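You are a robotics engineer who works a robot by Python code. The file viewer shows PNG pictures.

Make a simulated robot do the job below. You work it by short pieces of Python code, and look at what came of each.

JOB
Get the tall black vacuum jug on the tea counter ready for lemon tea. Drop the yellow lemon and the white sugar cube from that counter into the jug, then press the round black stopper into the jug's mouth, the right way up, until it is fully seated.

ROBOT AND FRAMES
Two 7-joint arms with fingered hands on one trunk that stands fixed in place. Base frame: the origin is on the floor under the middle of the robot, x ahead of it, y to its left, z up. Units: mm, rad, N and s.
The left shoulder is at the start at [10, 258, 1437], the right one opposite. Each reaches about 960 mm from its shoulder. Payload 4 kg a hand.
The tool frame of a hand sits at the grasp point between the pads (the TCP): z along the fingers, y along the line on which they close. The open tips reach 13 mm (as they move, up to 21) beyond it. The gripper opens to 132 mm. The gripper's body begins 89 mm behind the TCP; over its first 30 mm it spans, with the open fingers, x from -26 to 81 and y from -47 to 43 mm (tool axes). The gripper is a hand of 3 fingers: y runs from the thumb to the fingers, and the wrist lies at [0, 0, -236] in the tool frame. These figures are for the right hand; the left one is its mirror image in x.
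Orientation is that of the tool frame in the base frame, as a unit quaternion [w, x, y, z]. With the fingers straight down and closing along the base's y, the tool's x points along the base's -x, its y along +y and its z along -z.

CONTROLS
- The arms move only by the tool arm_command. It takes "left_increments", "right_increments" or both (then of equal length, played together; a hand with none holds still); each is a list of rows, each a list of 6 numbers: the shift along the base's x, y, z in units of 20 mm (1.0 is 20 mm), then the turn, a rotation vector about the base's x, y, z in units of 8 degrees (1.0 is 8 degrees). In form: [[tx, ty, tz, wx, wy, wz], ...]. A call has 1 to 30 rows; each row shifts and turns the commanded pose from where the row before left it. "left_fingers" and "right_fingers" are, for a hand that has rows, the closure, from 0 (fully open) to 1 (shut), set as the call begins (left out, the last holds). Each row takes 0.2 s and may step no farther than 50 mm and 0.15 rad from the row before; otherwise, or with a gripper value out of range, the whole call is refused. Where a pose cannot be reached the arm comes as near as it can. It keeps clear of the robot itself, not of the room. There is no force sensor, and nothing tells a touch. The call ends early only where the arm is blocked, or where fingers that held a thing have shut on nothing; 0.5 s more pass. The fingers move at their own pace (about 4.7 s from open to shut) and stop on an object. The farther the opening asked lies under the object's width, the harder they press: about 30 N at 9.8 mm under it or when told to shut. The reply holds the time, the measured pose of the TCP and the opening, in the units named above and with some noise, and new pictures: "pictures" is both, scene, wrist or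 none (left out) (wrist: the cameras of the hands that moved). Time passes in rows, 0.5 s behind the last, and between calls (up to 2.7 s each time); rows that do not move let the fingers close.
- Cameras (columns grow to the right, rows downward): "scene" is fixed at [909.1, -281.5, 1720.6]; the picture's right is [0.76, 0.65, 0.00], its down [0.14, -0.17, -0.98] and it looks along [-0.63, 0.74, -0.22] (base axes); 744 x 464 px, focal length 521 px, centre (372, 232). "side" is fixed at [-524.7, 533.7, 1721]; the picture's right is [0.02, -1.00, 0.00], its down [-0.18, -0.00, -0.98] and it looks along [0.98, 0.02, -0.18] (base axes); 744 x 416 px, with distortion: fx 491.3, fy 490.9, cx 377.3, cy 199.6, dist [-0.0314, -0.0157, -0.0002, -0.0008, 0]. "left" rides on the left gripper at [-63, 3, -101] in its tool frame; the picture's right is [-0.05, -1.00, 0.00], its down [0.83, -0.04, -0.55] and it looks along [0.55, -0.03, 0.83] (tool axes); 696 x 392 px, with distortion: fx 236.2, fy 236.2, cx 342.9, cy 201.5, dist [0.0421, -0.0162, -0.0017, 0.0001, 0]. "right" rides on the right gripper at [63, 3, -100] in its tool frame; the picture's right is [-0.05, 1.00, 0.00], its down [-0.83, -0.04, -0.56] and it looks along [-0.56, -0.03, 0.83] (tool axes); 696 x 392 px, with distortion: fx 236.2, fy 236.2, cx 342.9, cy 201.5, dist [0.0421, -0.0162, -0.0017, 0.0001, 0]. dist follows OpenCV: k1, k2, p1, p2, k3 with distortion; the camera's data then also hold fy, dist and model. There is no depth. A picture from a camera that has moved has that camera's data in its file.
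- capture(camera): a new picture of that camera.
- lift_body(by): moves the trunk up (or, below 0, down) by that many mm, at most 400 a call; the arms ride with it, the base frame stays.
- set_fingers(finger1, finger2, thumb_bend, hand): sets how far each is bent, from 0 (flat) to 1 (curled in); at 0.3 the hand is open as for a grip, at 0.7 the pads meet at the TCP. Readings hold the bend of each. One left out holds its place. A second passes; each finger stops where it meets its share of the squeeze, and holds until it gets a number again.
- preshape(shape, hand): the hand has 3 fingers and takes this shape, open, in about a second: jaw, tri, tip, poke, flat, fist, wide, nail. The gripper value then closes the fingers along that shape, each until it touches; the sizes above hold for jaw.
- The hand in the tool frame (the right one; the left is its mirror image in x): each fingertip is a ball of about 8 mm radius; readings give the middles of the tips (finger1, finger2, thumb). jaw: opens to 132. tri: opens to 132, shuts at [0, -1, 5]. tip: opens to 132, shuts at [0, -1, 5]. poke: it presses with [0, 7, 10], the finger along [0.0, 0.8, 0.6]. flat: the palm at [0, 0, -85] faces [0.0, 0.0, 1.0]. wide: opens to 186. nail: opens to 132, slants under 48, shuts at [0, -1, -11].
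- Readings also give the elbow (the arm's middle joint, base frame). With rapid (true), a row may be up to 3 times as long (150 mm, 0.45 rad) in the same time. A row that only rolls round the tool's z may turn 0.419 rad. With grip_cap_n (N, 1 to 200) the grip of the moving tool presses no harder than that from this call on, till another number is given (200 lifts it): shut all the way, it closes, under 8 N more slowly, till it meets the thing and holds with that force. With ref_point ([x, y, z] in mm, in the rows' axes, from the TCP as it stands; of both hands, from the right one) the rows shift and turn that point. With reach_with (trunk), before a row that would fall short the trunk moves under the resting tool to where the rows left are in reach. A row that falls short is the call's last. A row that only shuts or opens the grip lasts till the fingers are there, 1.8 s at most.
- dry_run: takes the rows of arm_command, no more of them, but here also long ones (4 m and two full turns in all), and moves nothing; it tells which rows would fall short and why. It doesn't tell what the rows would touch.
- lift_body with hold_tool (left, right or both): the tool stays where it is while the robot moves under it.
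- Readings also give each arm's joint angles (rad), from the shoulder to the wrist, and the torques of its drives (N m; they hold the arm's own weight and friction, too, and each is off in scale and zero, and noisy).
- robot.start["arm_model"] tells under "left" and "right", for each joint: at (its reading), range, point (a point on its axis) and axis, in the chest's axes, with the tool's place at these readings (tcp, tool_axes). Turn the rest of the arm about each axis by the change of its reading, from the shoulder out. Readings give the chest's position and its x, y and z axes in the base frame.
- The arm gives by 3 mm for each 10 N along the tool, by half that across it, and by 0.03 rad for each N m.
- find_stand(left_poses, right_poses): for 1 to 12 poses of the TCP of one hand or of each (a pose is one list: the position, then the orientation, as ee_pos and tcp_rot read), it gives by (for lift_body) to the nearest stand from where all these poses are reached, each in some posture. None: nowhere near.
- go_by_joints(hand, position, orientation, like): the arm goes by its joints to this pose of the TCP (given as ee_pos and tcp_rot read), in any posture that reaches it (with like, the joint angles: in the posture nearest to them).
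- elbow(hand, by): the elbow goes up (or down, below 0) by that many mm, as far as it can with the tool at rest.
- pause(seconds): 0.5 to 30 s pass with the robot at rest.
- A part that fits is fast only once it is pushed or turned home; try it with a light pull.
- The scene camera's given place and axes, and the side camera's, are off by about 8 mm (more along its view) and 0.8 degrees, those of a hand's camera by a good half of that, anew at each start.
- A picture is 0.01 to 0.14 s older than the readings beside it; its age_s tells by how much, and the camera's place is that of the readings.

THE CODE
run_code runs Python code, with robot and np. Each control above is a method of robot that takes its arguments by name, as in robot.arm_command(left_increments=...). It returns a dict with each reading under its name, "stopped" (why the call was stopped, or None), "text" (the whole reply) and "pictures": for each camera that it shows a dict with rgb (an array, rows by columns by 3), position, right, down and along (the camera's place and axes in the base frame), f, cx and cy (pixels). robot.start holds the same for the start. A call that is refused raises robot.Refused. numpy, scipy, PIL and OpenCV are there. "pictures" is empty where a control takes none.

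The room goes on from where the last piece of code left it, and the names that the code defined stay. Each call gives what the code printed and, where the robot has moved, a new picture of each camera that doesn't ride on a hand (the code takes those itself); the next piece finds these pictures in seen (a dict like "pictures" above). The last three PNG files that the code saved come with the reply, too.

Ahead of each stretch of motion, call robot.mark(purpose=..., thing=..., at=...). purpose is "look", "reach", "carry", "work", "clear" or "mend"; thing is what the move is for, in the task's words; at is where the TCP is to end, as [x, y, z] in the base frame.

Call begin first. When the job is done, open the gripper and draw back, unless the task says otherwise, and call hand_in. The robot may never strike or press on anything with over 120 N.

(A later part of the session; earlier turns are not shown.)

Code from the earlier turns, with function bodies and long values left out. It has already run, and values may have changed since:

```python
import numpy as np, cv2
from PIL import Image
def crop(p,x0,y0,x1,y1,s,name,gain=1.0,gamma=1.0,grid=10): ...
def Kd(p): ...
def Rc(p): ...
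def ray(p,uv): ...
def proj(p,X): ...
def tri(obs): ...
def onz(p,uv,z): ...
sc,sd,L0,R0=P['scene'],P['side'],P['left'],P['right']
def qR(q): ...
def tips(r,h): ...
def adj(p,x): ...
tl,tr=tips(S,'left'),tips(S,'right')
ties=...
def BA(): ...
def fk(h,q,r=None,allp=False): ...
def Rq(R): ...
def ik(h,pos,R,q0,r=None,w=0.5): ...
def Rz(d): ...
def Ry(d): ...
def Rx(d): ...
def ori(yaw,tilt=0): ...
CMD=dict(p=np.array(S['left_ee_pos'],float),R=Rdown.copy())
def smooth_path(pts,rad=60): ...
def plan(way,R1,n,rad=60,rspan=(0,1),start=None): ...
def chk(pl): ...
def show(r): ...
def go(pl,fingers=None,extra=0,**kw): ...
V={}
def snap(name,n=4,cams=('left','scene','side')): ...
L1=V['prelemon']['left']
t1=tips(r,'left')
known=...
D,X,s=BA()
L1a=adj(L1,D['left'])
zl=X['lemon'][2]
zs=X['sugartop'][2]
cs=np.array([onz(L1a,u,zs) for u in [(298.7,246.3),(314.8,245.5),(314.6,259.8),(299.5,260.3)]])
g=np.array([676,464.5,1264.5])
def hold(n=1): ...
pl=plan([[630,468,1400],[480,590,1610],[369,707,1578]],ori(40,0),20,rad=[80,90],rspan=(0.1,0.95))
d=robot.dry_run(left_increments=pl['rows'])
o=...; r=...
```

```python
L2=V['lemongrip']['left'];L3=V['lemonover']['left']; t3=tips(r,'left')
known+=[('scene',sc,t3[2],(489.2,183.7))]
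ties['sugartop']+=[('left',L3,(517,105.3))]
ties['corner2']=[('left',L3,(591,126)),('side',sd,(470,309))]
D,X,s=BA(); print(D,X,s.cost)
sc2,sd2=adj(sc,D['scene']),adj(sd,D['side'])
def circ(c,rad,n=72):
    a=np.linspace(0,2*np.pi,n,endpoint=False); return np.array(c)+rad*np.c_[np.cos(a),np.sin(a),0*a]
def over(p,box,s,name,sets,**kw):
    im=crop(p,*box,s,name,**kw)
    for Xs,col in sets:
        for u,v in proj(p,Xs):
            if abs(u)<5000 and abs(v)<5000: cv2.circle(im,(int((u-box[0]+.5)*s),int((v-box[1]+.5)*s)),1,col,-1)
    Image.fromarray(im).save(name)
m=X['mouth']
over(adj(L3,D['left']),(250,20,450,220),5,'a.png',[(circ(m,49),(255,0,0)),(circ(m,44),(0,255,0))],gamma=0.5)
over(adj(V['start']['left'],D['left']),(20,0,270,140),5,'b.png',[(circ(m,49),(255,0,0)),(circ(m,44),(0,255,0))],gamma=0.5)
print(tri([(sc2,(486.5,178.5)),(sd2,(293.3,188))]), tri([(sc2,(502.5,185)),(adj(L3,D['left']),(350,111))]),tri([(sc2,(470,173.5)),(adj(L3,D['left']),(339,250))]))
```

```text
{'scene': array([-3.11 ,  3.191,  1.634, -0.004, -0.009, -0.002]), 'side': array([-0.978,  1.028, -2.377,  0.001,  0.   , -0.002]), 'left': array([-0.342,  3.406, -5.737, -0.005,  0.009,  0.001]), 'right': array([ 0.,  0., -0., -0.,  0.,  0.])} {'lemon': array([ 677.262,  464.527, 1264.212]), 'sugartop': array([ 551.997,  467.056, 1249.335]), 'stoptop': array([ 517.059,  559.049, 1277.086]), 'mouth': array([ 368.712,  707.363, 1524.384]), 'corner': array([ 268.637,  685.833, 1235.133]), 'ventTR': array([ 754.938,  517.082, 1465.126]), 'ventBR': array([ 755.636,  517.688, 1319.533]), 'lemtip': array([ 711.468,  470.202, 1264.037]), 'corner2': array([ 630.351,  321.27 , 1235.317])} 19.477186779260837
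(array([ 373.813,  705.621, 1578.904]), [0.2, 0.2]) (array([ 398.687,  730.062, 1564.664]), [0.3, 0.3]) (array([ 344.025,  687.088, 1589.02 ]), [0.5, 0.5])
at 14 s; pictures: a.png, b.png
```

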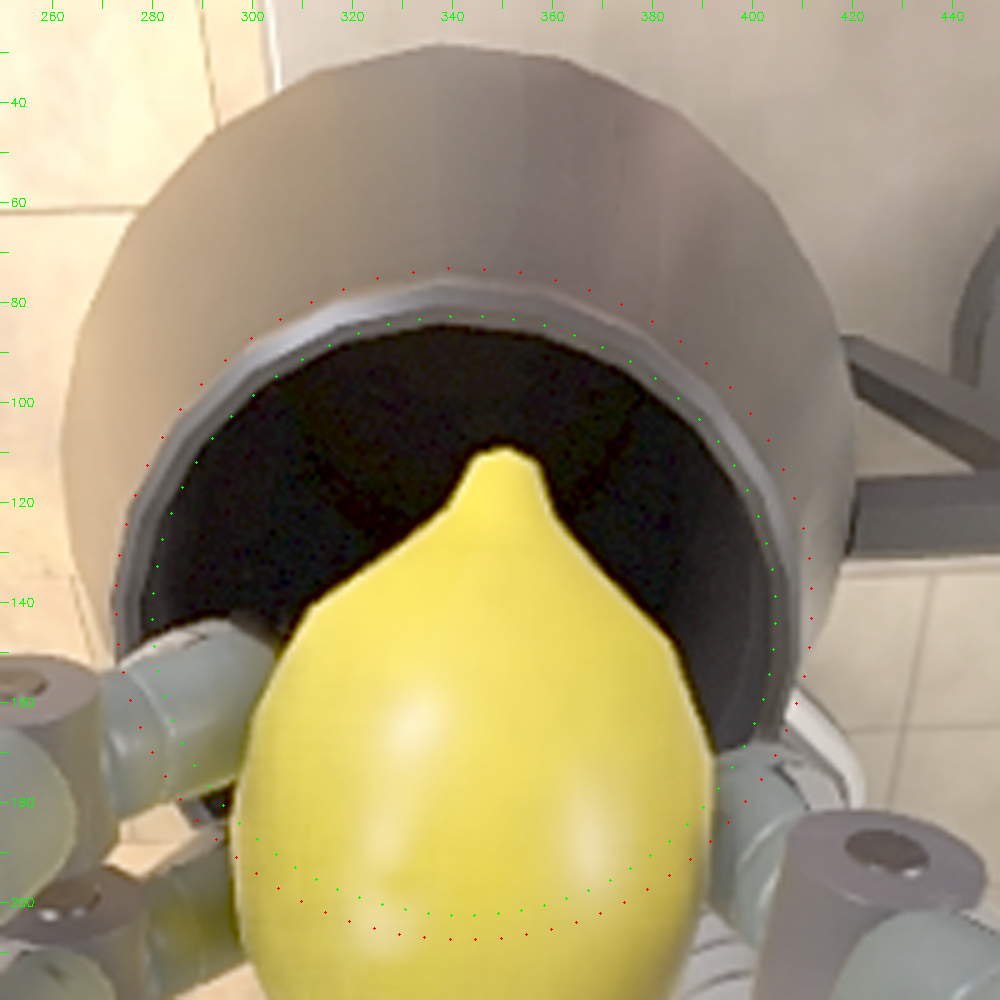

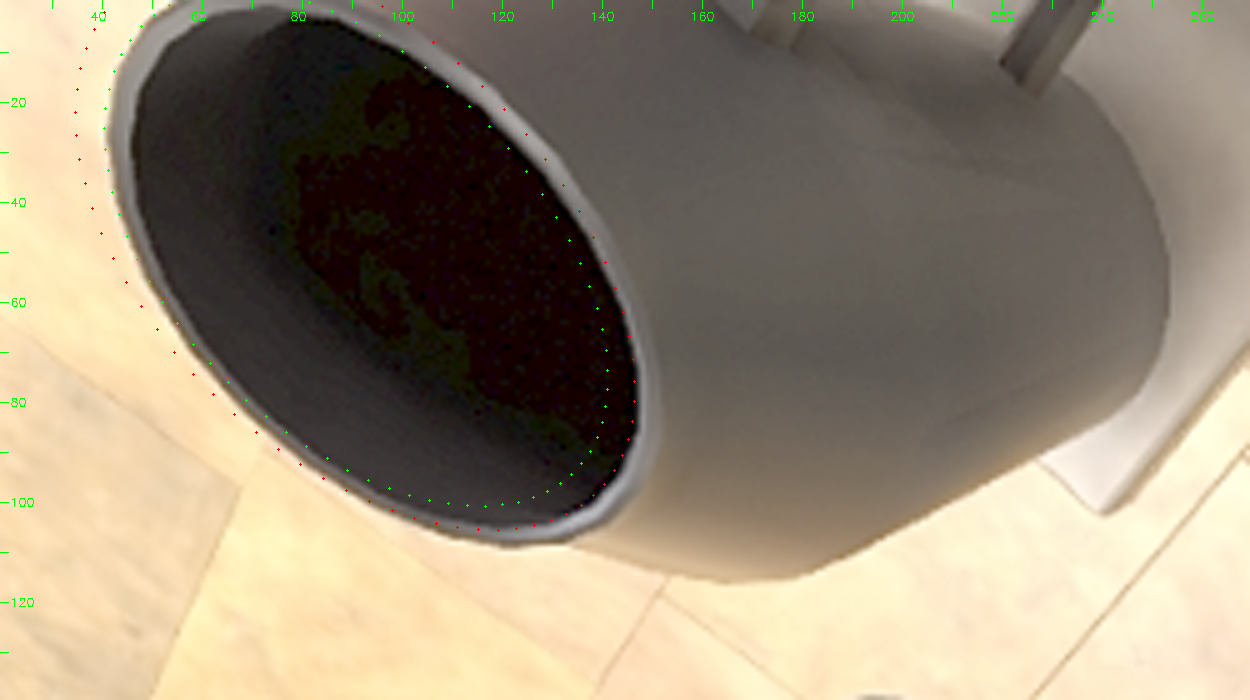

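```python
pl=plan([CMD['p']+[-4.5,-0.3,-35]],CMD['R'],5)
r=go(pl)
o=snap('lemonlow'); o['r']=r
r=go(hold(1),fingers=0.55)
o=snap('lemondrop'); o['r']=r
crop(V['lemonlow']['left'],150,20,550,330,3,'a.png',gamma=0.6,grid=20)
crop(o['left'],0,0,696,392,2,'b.png',gamma=0.6,grid=20)
```

```text
stopped None t 14.8
  left_ee_pos [365.9, 708.1, 1541.5]
  left_tcp_rot [-0.001, -0.339, 0.941, 0.002]
  left_opening 41.4
  left_shape jaw
  left_bend [0.59, 0.6, 0.56]
  left_fingertips [[-12.3, 26.5, 4.6], [11.2, 24.9, 4.7], [0.2, -32.0, 4.3]]
  left_joint angles [2.543, 0.239, 1.702, 1.079, 0.567, 1.71, -2.208]
  left_joint torques [14.35, -11.27, -4.94, -6.95, 0.78, -0.3, 0.05]
  left_elbow [194.8, 369.0, 1700.5]
  chest position [-26.5, 3.0, 1437.1]
  err pos [ 1.4  1.4 -1.5] rot deg [ 0.176  0.186 -0.376]
stopped None t 16.0
  left_ee_pos [364.8, 707.0, 1541.1]
  left_tcp_rot [0.0, -0.339, 0.941, 0.003]
  left_opening 59.0
  left_shape jaw
  left_bend [0.52, 0.52, 0.52]
  left_fingertips [[-11.4, 37.2, 4.9], [11.9, 36.7, 5.0], [-1.1, -39.7, 3.7]]
  left_joint angles [2.543, 0.237, 1.702, 1.08, 0.567, 1.709, -2.206]
  left_joint torques [13.84, -9.74, -4.79, -6.87, 0.75, -0.21, 0.11]
  left_elbow [194.8, 369.0, 1700.5]
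  chest position [-26.7, 2.7, 1437.1]
  err pos [ 0.3  0.3 -1.9] rot deg [ 0.323  0.118 -0.376]
at 16 s; pictures: scene, side, a.png, b.png
```

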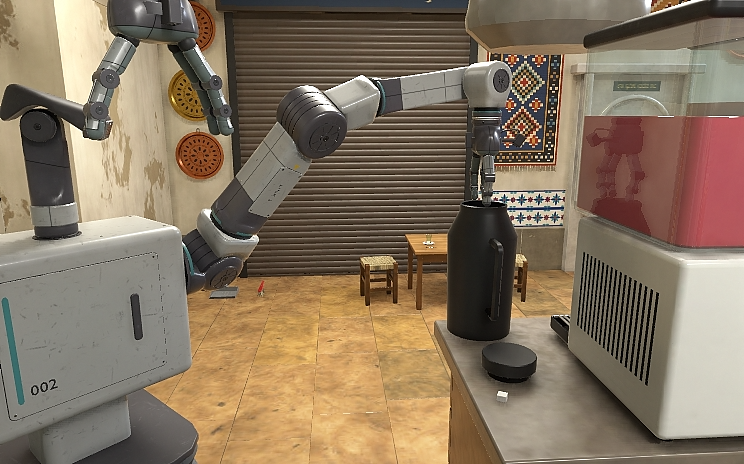

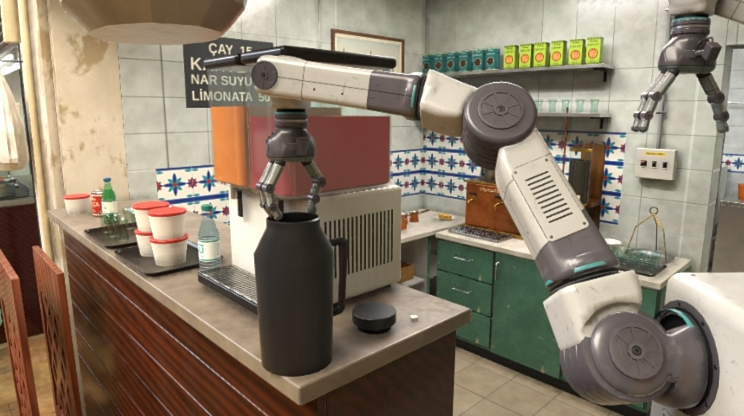

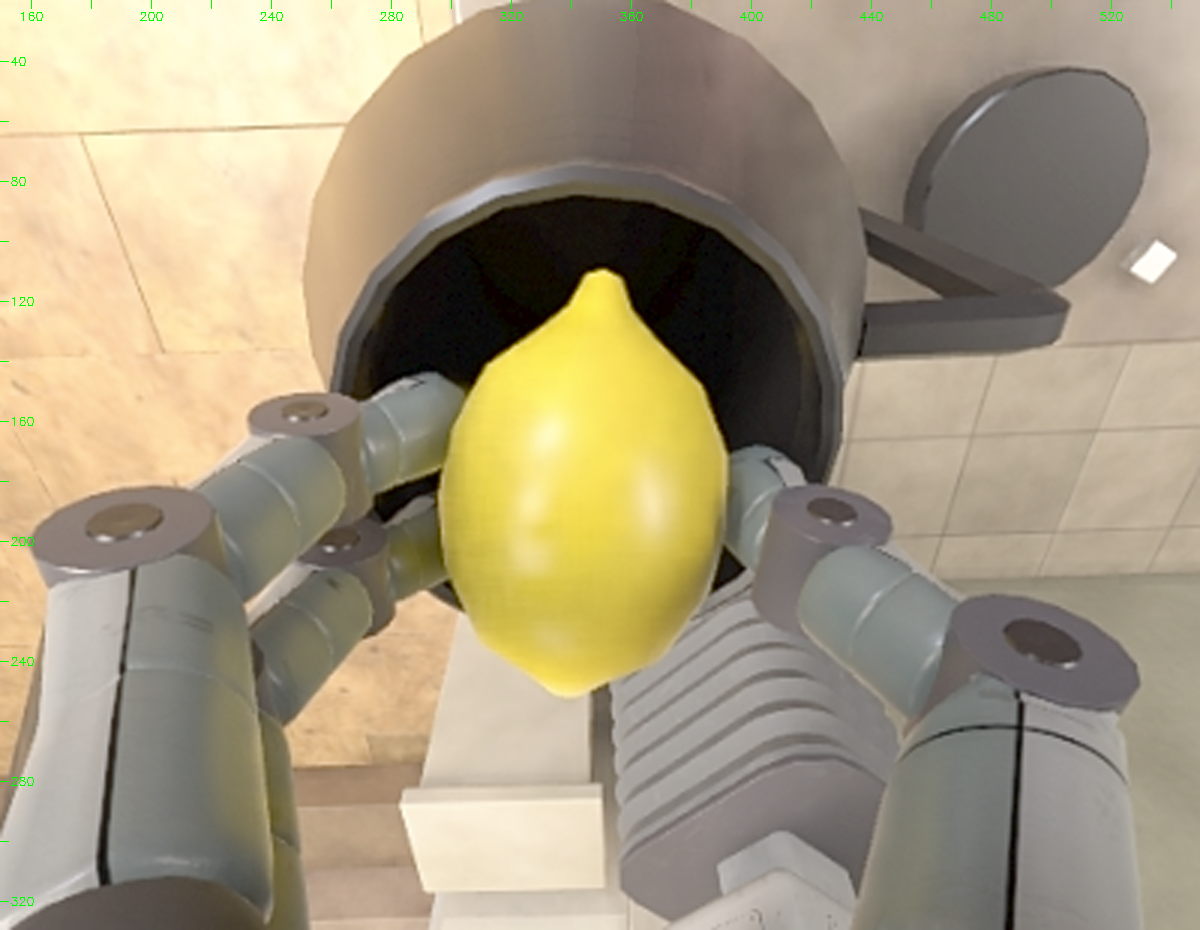

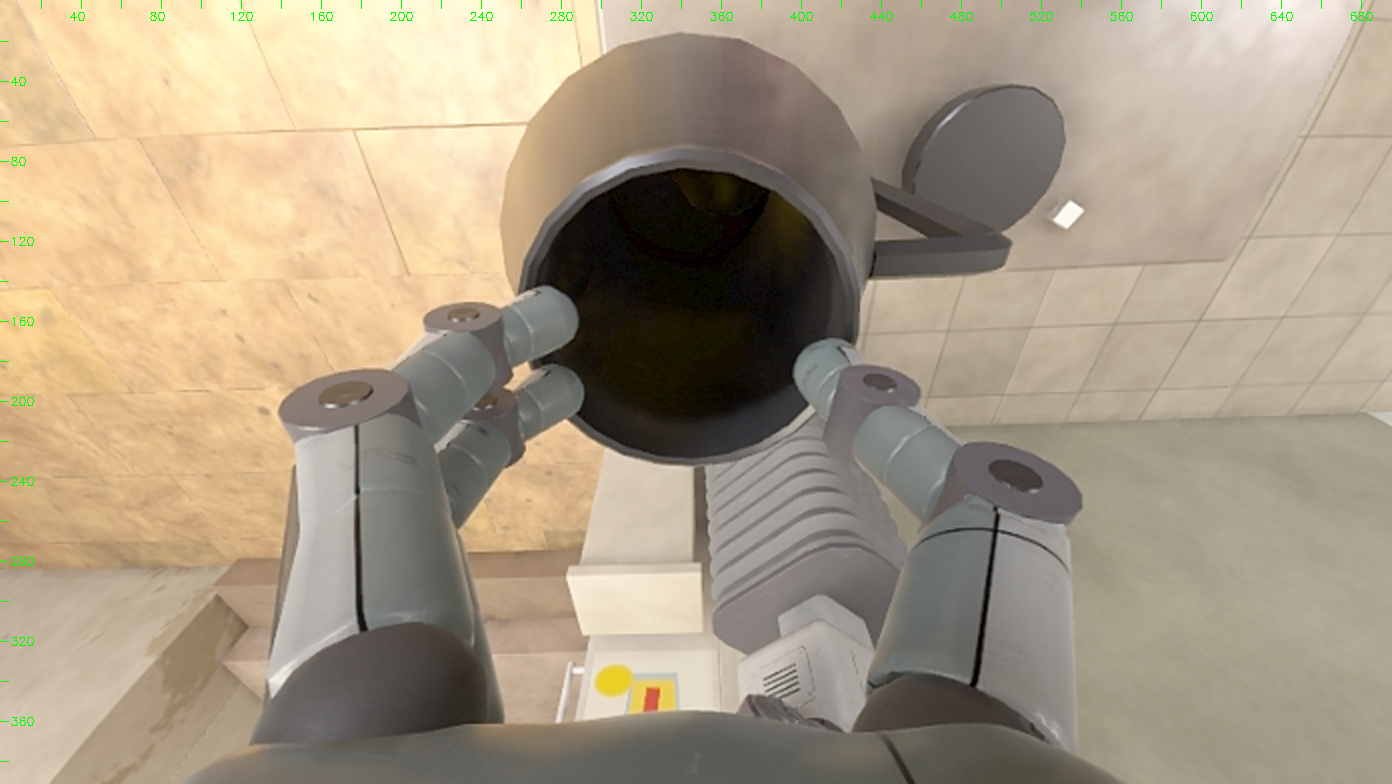

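```python
crop(L2,270,315,330,365,16,'a.png',grid=5)
crop(L1,285,230,330,270,20,'b.png',grid=5)
crop(V['lemondrop']['left'],240,60,450,245,5,'c.png',gamma=0.45)
```

```text
at 16 s; pictures: a.png, b.png, c.png
```

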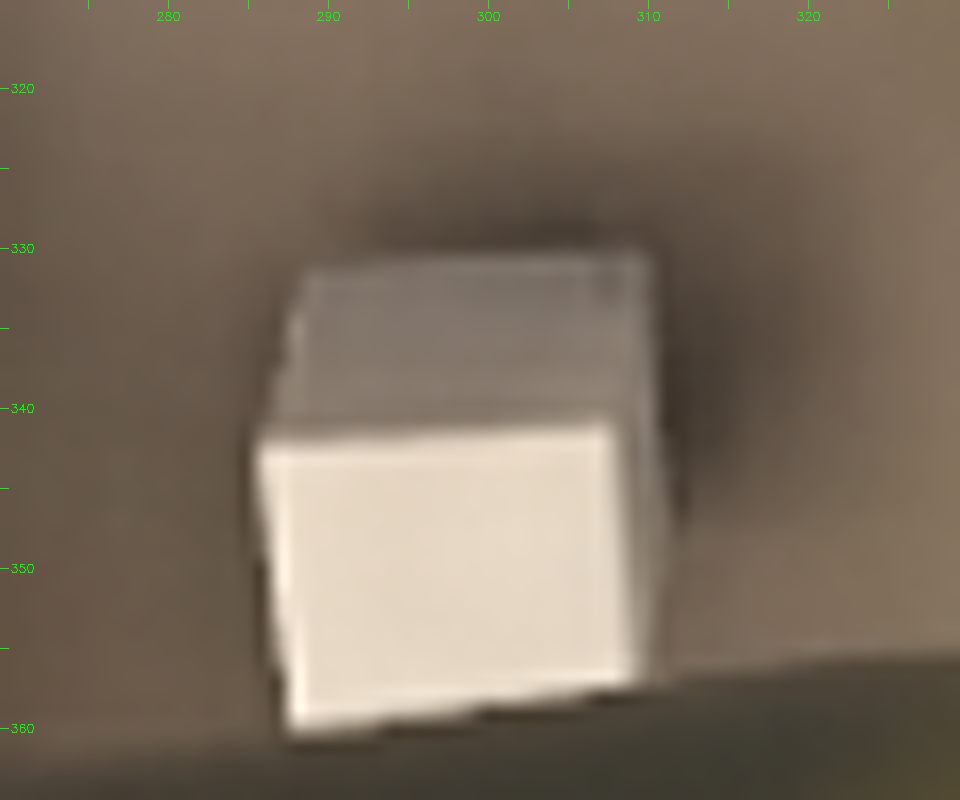

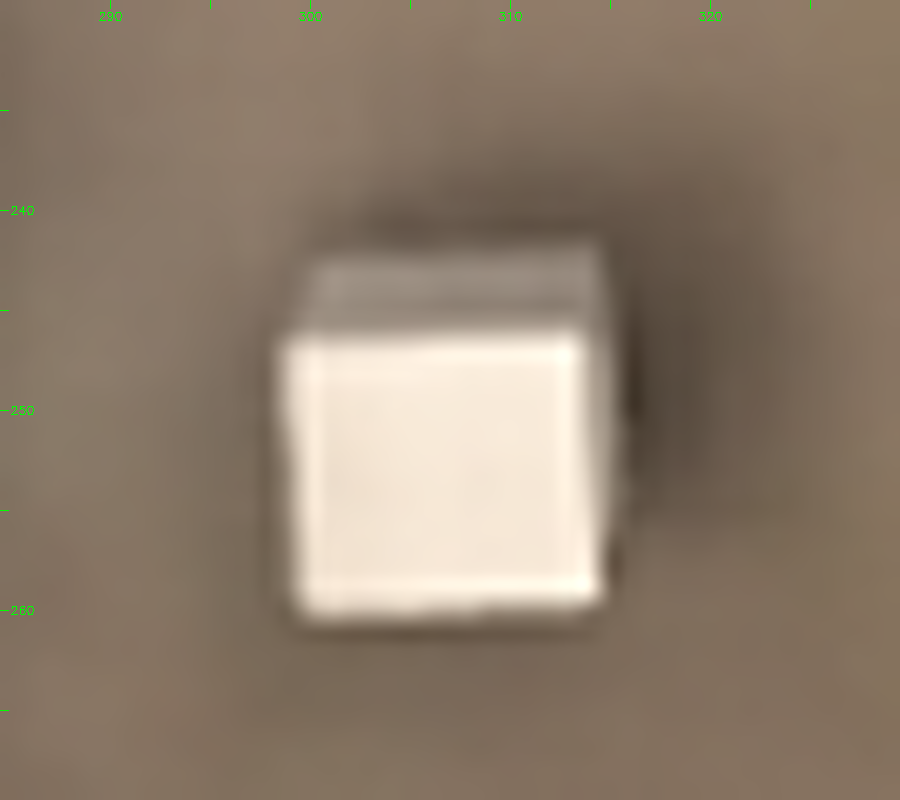

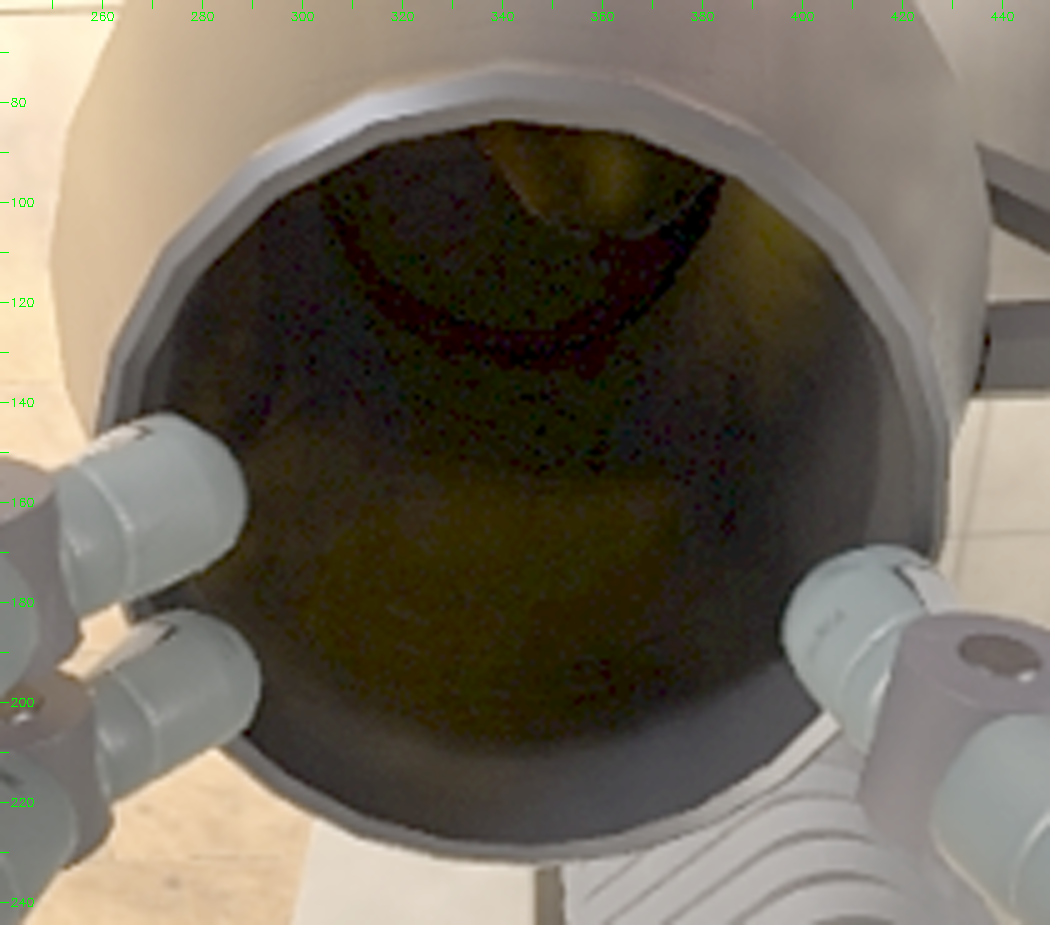

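```python
L4=V['lemondrop']['left']; t4=tips(V['lemondrop']['r'],'left')
known+=[('left',L4,t4[0],(272.5,159.3)),('left',L4,t4[1],(277,196)),('left',L4,t4[2],(414,186.5))]
ties['sugartop']=[('scene',sc,(502,393.3)),('side',sd,(413.4,316)),('left',L1,(306.6,253.2)),('left',L3,(517,105.3)),('left',L4,(533.8,106.8))]
ties['cA']=[('left',L1,(298.4,246.4)),('left',L2,(285.5,342.2))]
ties['cB']=[('left',L1,(313.7,246)),('left',L2,(307.7,341))]
ties['cAb']=[('left',L1,(300,242.3)),('left',L2,(288.4,331.1))]
ties['cBb']=[('left',L1,(314.5,241.6)),('left',L2,(310,330.1))]
D,X,s=BA(); print(D,X,s.cost)
sc2,sd2=adj(sc,D['scene']),adj(sd,D['side']); L2a=adj(L2,D['left'])
for a,b in [((285.5,342.2),(288.4,331.1)),((307.7,341),(310,330.1))]:
    A=onz(L2a,a,X['sugartop'][2]); o_,v=ray(L2a,b); t=((A-o_)[:2]@v[:2])/(v[:2]@v[:2]); print(A,o_+t*v)
pl=plan([[385,685,1575],[520,500,1540],[552,467,1420],[552,467,1290]],ori(14,0),20,rad=[30,120,60],rspan=(0.05,0.85)); chk(pl); print(pl['ps'].round())
```

```text
{'scene': array([-3.149,  3.498,  1.737, -0.004, -0.009, -0.002]), 'side': array([-1.337,  0.708, -2.755,  0.001,  0.   , -0.001]), 'left': array([-0.25 ,  3.684, -6.587, -0.006,  0.008, -0.001]), 'right': array([ 0., -0.,  0., -0.,  0.,  0.])} {'lemon': array([ 676.993,  464.763, 1264.11 ]), 'sugartop': array([ 551.323,  467.478, 1249.419]), 'stoptop': array([ 516.808,  559.375, 1277.069]), 'mouth': array([ 368.548,  707.635, 1524.534]), 'corner': array([ 268.087,  686.601, 1235.42 ]), 'ventTR': array([ 754.817,  517.256, 1465.054]), 'ventBR': array([ 755.453,  517.933, 1319.431]), 'lemtip': array([ 711.308,  470.507, 1263.934]), 'corner2': array([ 630.262,  321.639, 1234.927]), 'cA': array([ 557.699,  477.361, 1250.586]), 'cB': array([ 561.955,  462.601, 1250.686]), 'cAb': array([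 557.974,  477.301, 1241.079]), 'cBb': array([ 563.01 ,  462.393, 1242.067])} 33.08672909144595
[ 556.511  477.555 1249.419] [ 556.511  477.521 1239.54 ]
[ 560.676  462.748 1249.419] [ 560.724  462.233 1239.58 ]
max step 32.88027968800478 0.036218710752553174
every row is in reach
left fingertips at the last pose, as now bent (base frame): [[555.0, 507.0, 1284.0], [532.0, 501.0, 1284.0], [562.0, 430.0, 1285.0]]
[[ 364.  707. 1543.]
 [ 367.  705. 1546.]
 [ 372.  698. 1555.]
 [ 383.  686. 1567.]
 [ 399.  666. 1571.]
 [ 416.  642. 1567.]
 [ 435.  616. 1562.]
 [ 455.  590. 1557.]
 [ 474.  564. 1550.]
 [ 492.  538. 1541.]
 [ 511.  514. 1528.]
 [ 526.  494. 1508.]
 [ 536.  483. 1479.]
 [ 544.  476. 1448.]
 [ 549.  470. 1416.]
 [ 551.  468. 1383.]
 [ 552.  467. 1353.]
 [ 552.  467. 1327.]
 [ 552.  467. 1307.]
 [ 552.  467. 1294.]
 [ 552.  467. 1290.]]
at 16 s; pictures: scene, side
```

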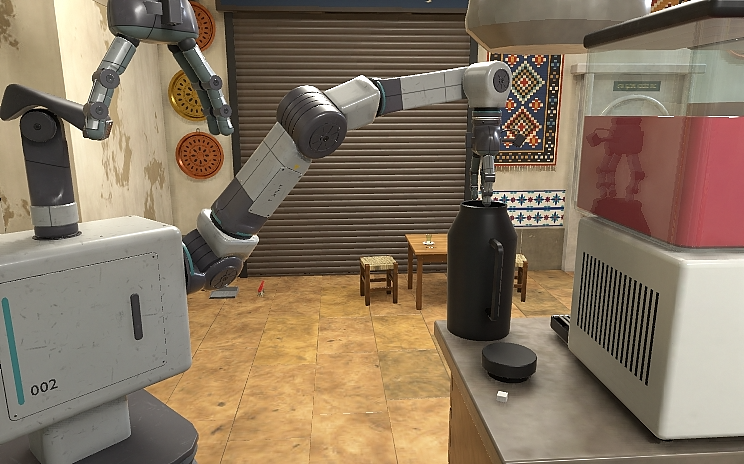

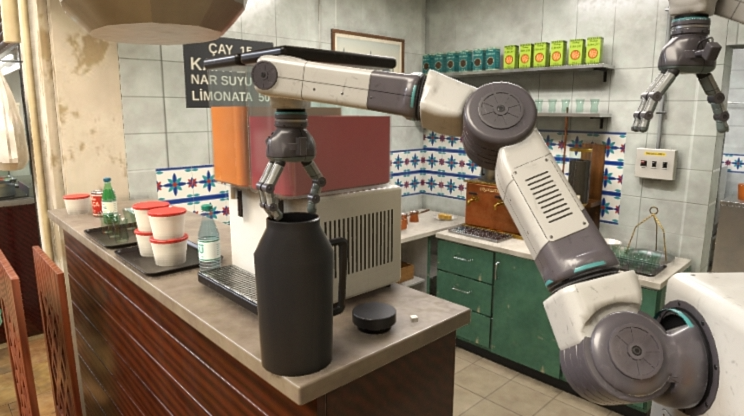

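```python
robot.mark(purpose='clear',thing='vacuum jug',at=[385,682,1570])
pl=plan([[385,682,1570]],ori(38,0),4)
r=go(pl)
robot.mark(purpose='reach',thing='white sugar cube',at=[552,467,1243])
r=robot.preshape(shape='nail',hand='left'); show(r)
pl=plan([[520,500,1540],[552,467,1400],[552,467,1285]],ori(15,0),19,rad=[120,60],rspan=(0.0,0.85)); chk(pl)
r=go(pl,fingers=1-30/132)
o=snap('presugar'); o['r']=r
crop(o['left'],0,0,696,392,2,'a.png',gamma=0.8,grid=20)
crop(o['scene'],450,310,560,420,9,'b.png',gamma=0.7)
crop(o['side'],370,250,460,335,11,'c.png',gamma=0.7)
print(tips(r,'left'))
```

```text
stopped None t 17.3
  left_ee_pos [384.6, 683.3, 1569.8]
  left_tcp_rot [0.0, -0.326, 0.945, -0.002]
  left_opening 59.1
  left_shape jaw
  left_bend [0.52, 0.52, 0.52]
  left_fingertips [[-11.4, 37.2, 4.9], [11.9, 36.7, 5.0], [0.0, -38.8, 4.5]]
  left_joint angles [2.543, 0.22, 1.709, 1.007, 0.581, 1.785, -2.18]
  left_joint torques [14.11, -9.62, -4.78, -6.41, 0.8, -0.17, 0.14]
  left_elbow [196.6, 363.6, 1703.1]
  chest position [-26.6, 2.8, 1437.1]
  err pos [-0.4  1.3 -0.2] rot deg [-0.217 -0.075  0.066]
stopped None t 18.2
  left_ee_pos [384.4, 683.3, 1569.7]
  left_tcp_rot [0.0, -0.326, 0.945, -0.002]
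  left_opening 130.7
  left_shape nail
  left_bend [0.31, 0.3, 0.32]
  left_fingertips [[-12.4, 73.0, 5.6], [12.4, 73.5, 4.4], [0.6, -74.4, 5.5]]
  left_joint angles [2.541, 0.22, 1.709, 1.007, 0.581, 1.785, -2.18]
  left_joint torques [14.52, -9.7, -4.42, -6.1, 0.72, -0.24, 0.08]
  left_elbow [196.6, 363.6, 1703.1]
  chest position [-26.6, 2.8, 1437.1]
  err pos [-0.6  1.3 -0.3] rot deg [-0.217 -0.075  0.066]
max step 31.82067163908059 0.031734654406177856
every row is in reach
left fingertips at the last pose, as now bent (base frame): [[545.0, 541.0, 1280.0], [522.0, 535.0, 1280.0], [572.0, 396.0, 1280.0]]
stopped None t 22.8
  left_ee_pos [554.0, 467.5, 1283.7]
  left_tcp_rot [-0.002, -0.132, 0.991, 0.0]
  left_opening 31.0
  left_shape nail
  left_bend [0.65, 0.65, 0.5]
  left_fingertips [[-11.8, 23.7, -10.6], [11.2, 23.1, -11.2], [0.0, -24.3, -12.2]]
  left_joint angles [2.246, -0.209, 2.196, 1.569, 0.857, 1.215, -2.314]
  left_joint torques [20.83, -1.33, -7.66, -5.61, 0.64, -0.21, 0.11]
  left_elbow [288.0, 211.8, 1630.5]
  chest position [-26.5, 1.2, 1435.8]
  err pos [ 2.   0.5 -1.3] rot deg [-0.03   0.227  0.174]
[[ 559.227  493.468 1294.266]
 [ 537.189  486.869 1294.957]
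 [ 560.409  444.054 1295.887]]
at 23 s; pictures: scene, side, a.png, b.png, c.png
```

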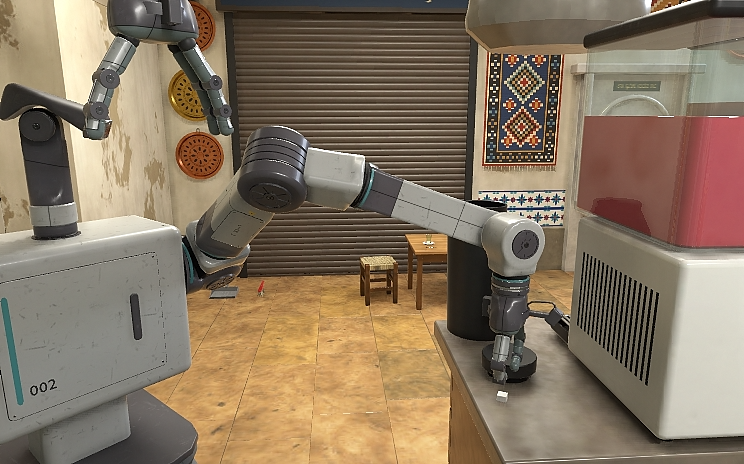

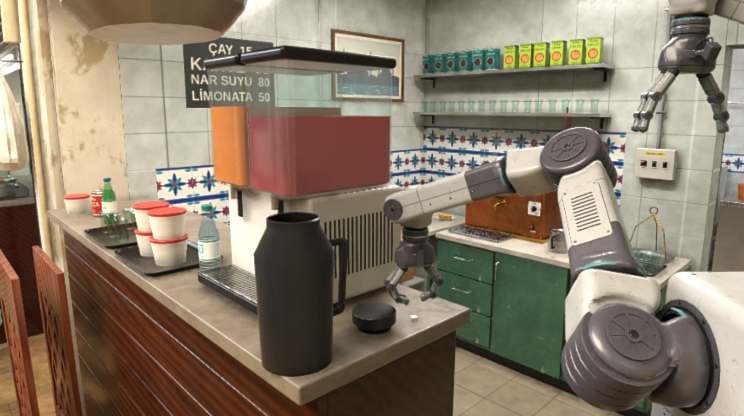

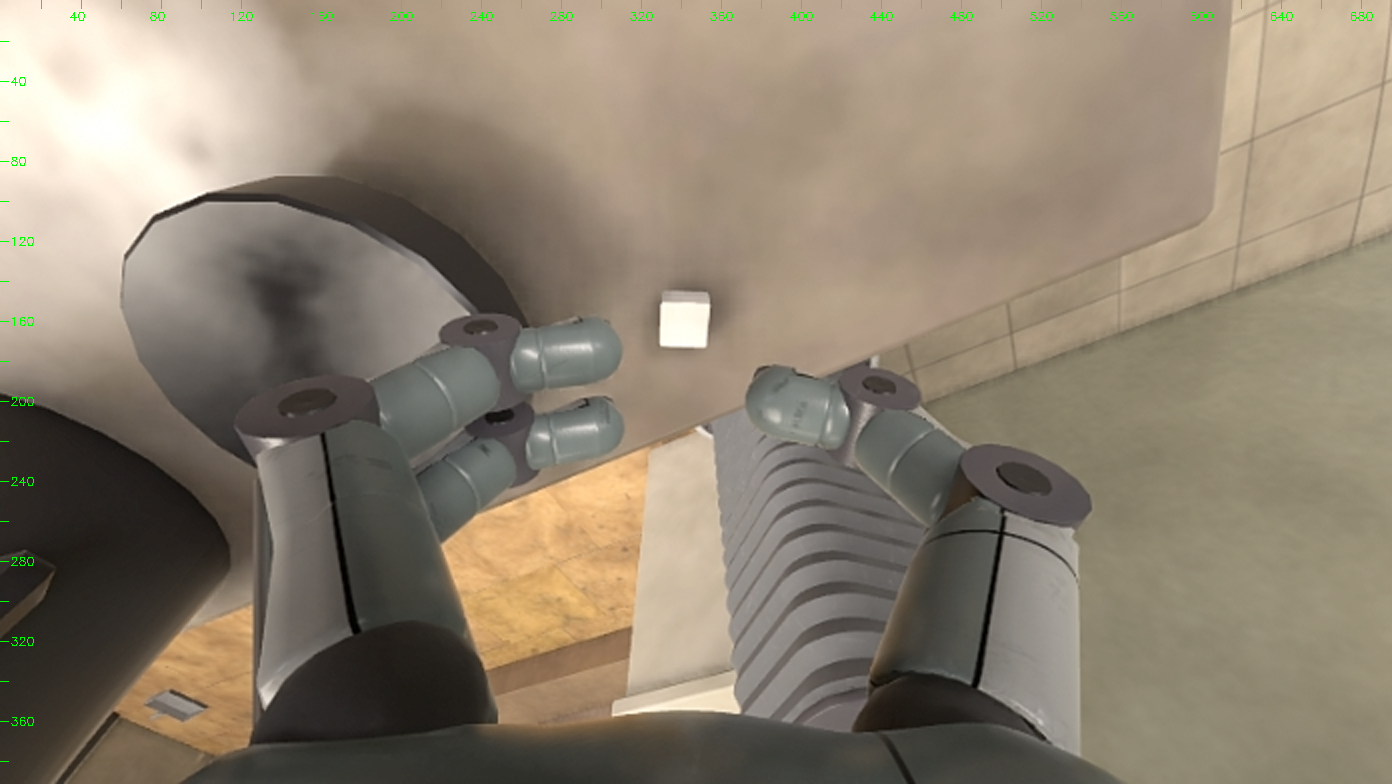

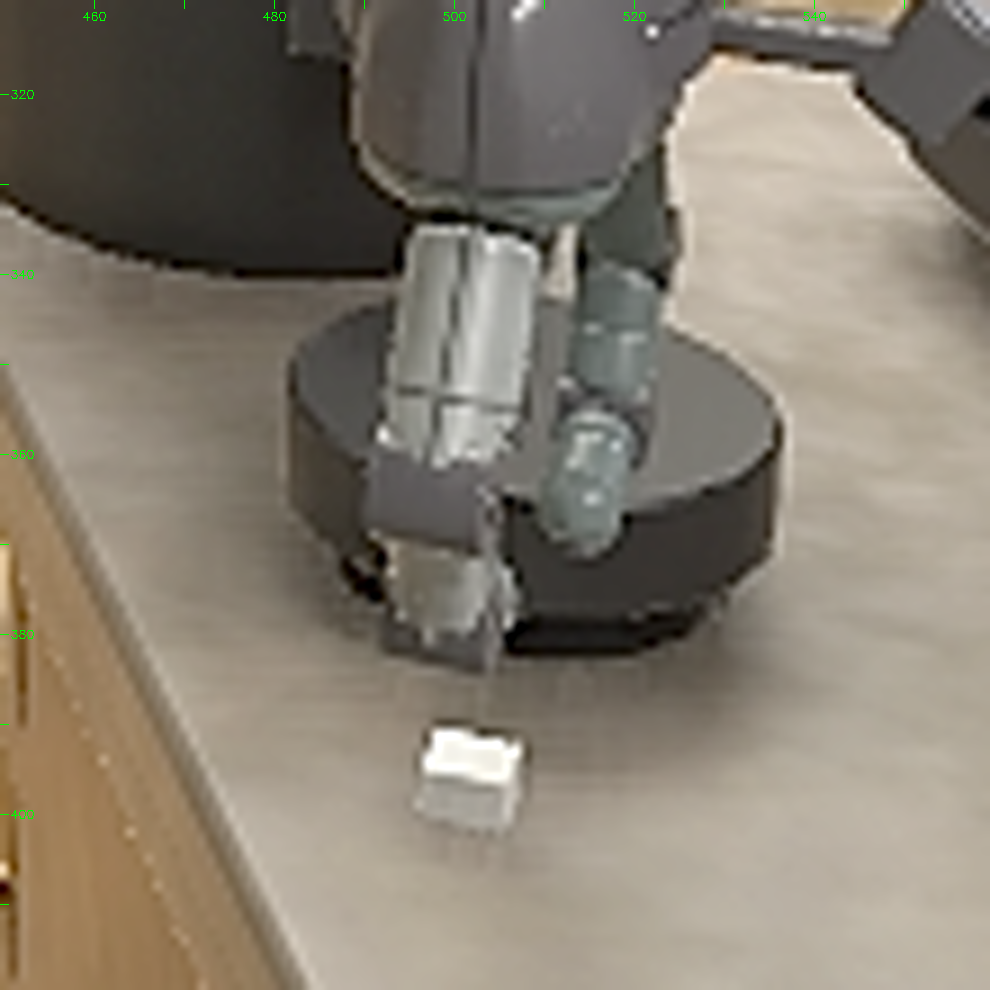

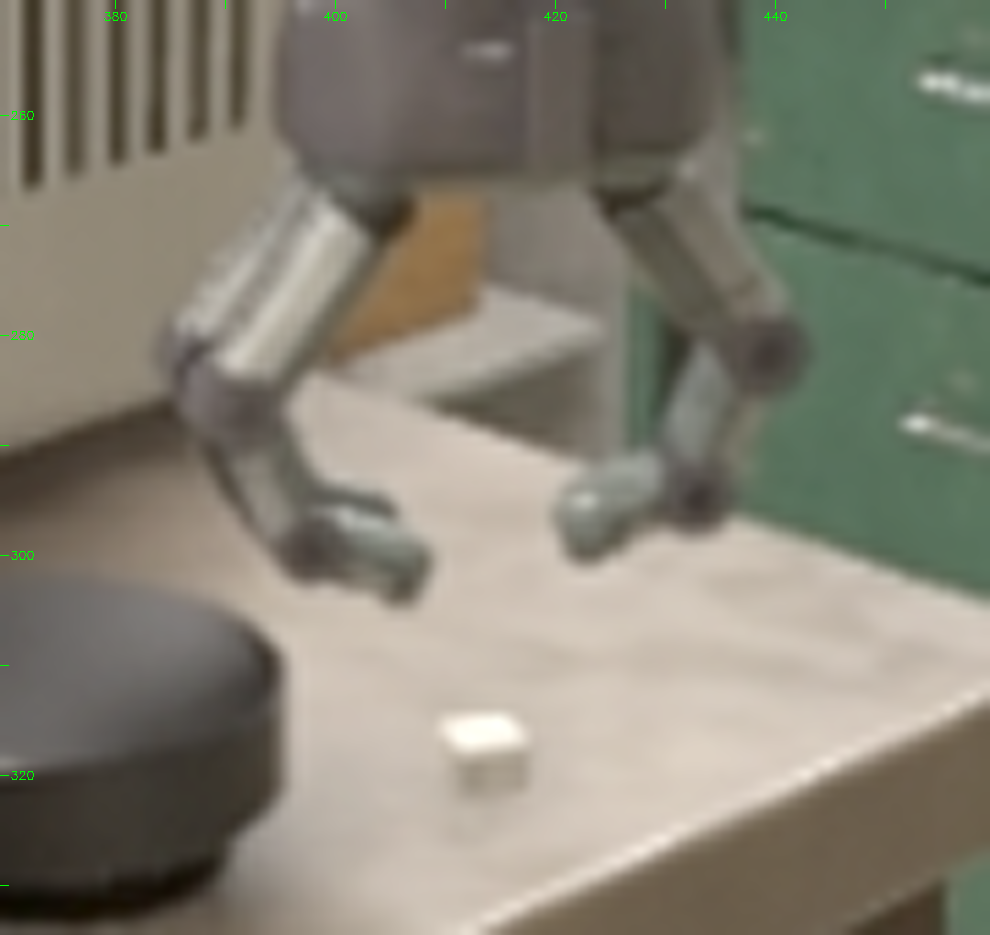

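```python
L5=V['presugar']['left']; t5=tips(r,'left'); L5a=adj(L5,D['left'])
print(proj(L5a,t5),proj(L5a,X['sugartop']),proj(sd2,t5),proj(sc2,t5))
crop(L5,270,130,420,240,8,'a.png',grid=5)
over(L5a,(40,70,290,250),5,'b.png',[(circ(X['stoptop'],49),(255,0,0))],gamma=0.7)
```

```text
[[294.208 169.899]
 [297.829 211.044]
 [393.809 198.014]] [[342.221 160.433]] [[402.378 296.726]
 [405.59  300.034]
 [423.546 296.01 ]] [[514.89  365.562]
 [501.273 362.612]
 [502.018 375.773]]
at 23 s; pictures: a.png, b.png
```

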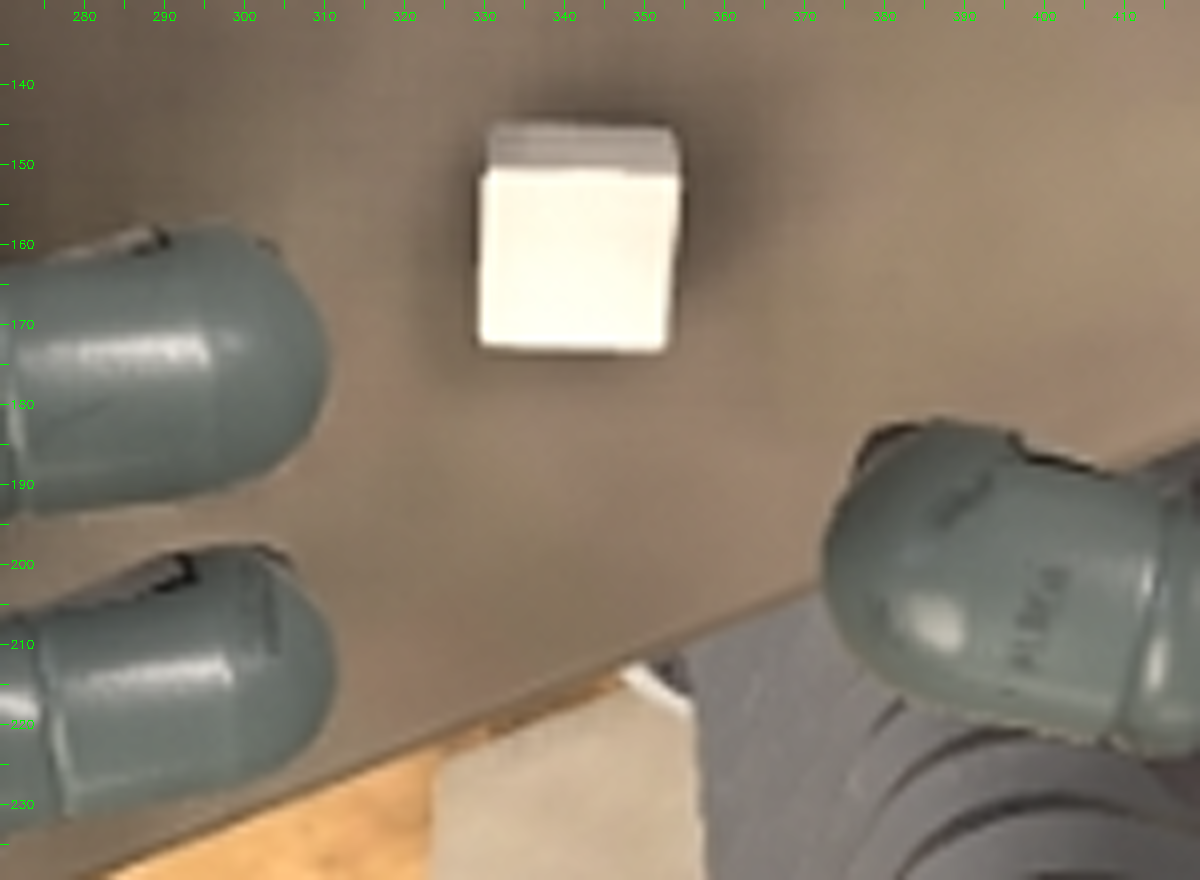

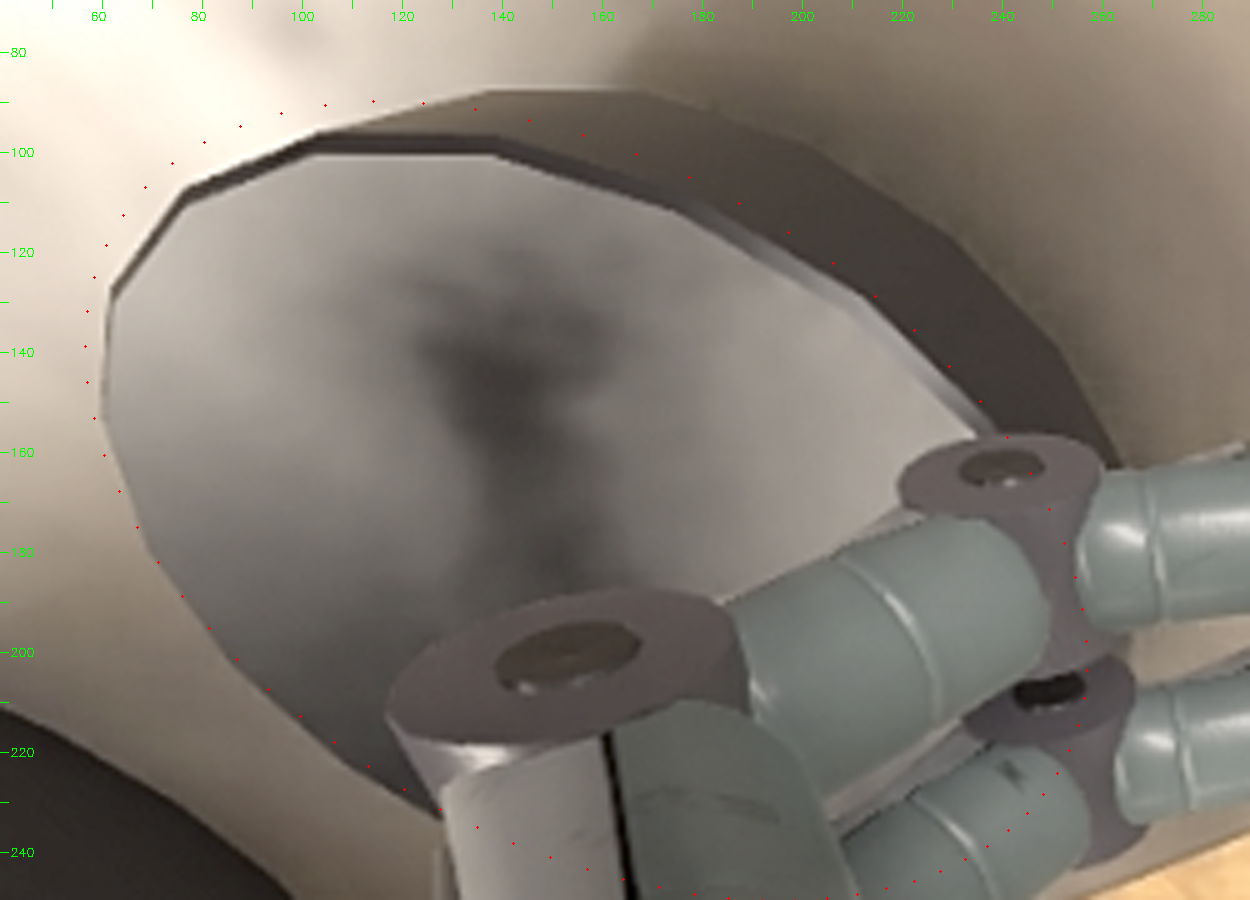

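```python
cs=np.array([onz(L5a,u,1249.4) for u in [(329.6,150.6),(354.6,151.3),(352.7,173.3),(329.4,172.6)]]); print(cs.mean(0),np.degrees(np.arctan2(*(cs-np.roll(cs,1,0))[:,1::-1].T)))
pl=plan([[550.3,466.8,1243]],ori(105,0),16,rspan=(0,0.9)); chk(pl)
r=go(pl,fingers=1-26/132)
o=snap('sugarlow'); o['r']=r
crop(o['left'],220,110,470,290,5,'a.png',gamma=0.8,grid=10)
crop(o['scene'],450,330,560,420,10,'b.png',gamma=0.7)
crop(o['side'],380,270,450,340,13,'c.png',gamma=0.7)
print(tips(r,'left'),proj(adj(o['left'],D['left']),cs.mean(0)))
```

```text
[ 549.939  467.464 1249.4  ] [  16.139  -73.314 -164.555  106.421]
max step 3.3519532128151908 0.1391764143324215
every row is in reach
left fingertips at the last pose, as now bent (base frame): [[526.0, 473.0, 1254.0], [532.0, 450.0, 1254.0], [575.0, 474.0, 1255.0]]
stopped None t 26.2
  left_ee_pos [550.8, 466.9, 1245.1]
  left_tcp_rot [-0.001, 0.794, -0.608, 0.002]
  left_opening 25.7
  left_shape nail
  left_bend [0.67, 0.67, 0.51]
  left_fingertips [[-12.5, 21.5, -10.0], [11.9, 21.0, -11.4], [-0.9, -21.7, -12.1]]
  left_joint angles [2.053, -0.321, 2.033, 1.634, 1.119, 1.272, -0.874]
  left_joint torques [21.67, -0.23, -8.9, -3.93, 0.65, -0.21, 0.13]
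  left_elbow [307.9, 176.0, 1578.7]
  chest position [-26.1, 1.4, 1436.8]
  err pos [0.5 0.1 2.1] rot deg [-0.049 -0.252  0.114]
[[ 526.741  473.37  1254.989]
 [ 533.579  449.946 1256.439]
 [ 571.461  473.437 1257.285]] [[341.647 188.525]]
at 26 s; pictures: scene, side, a.png, b.png, c.png
```

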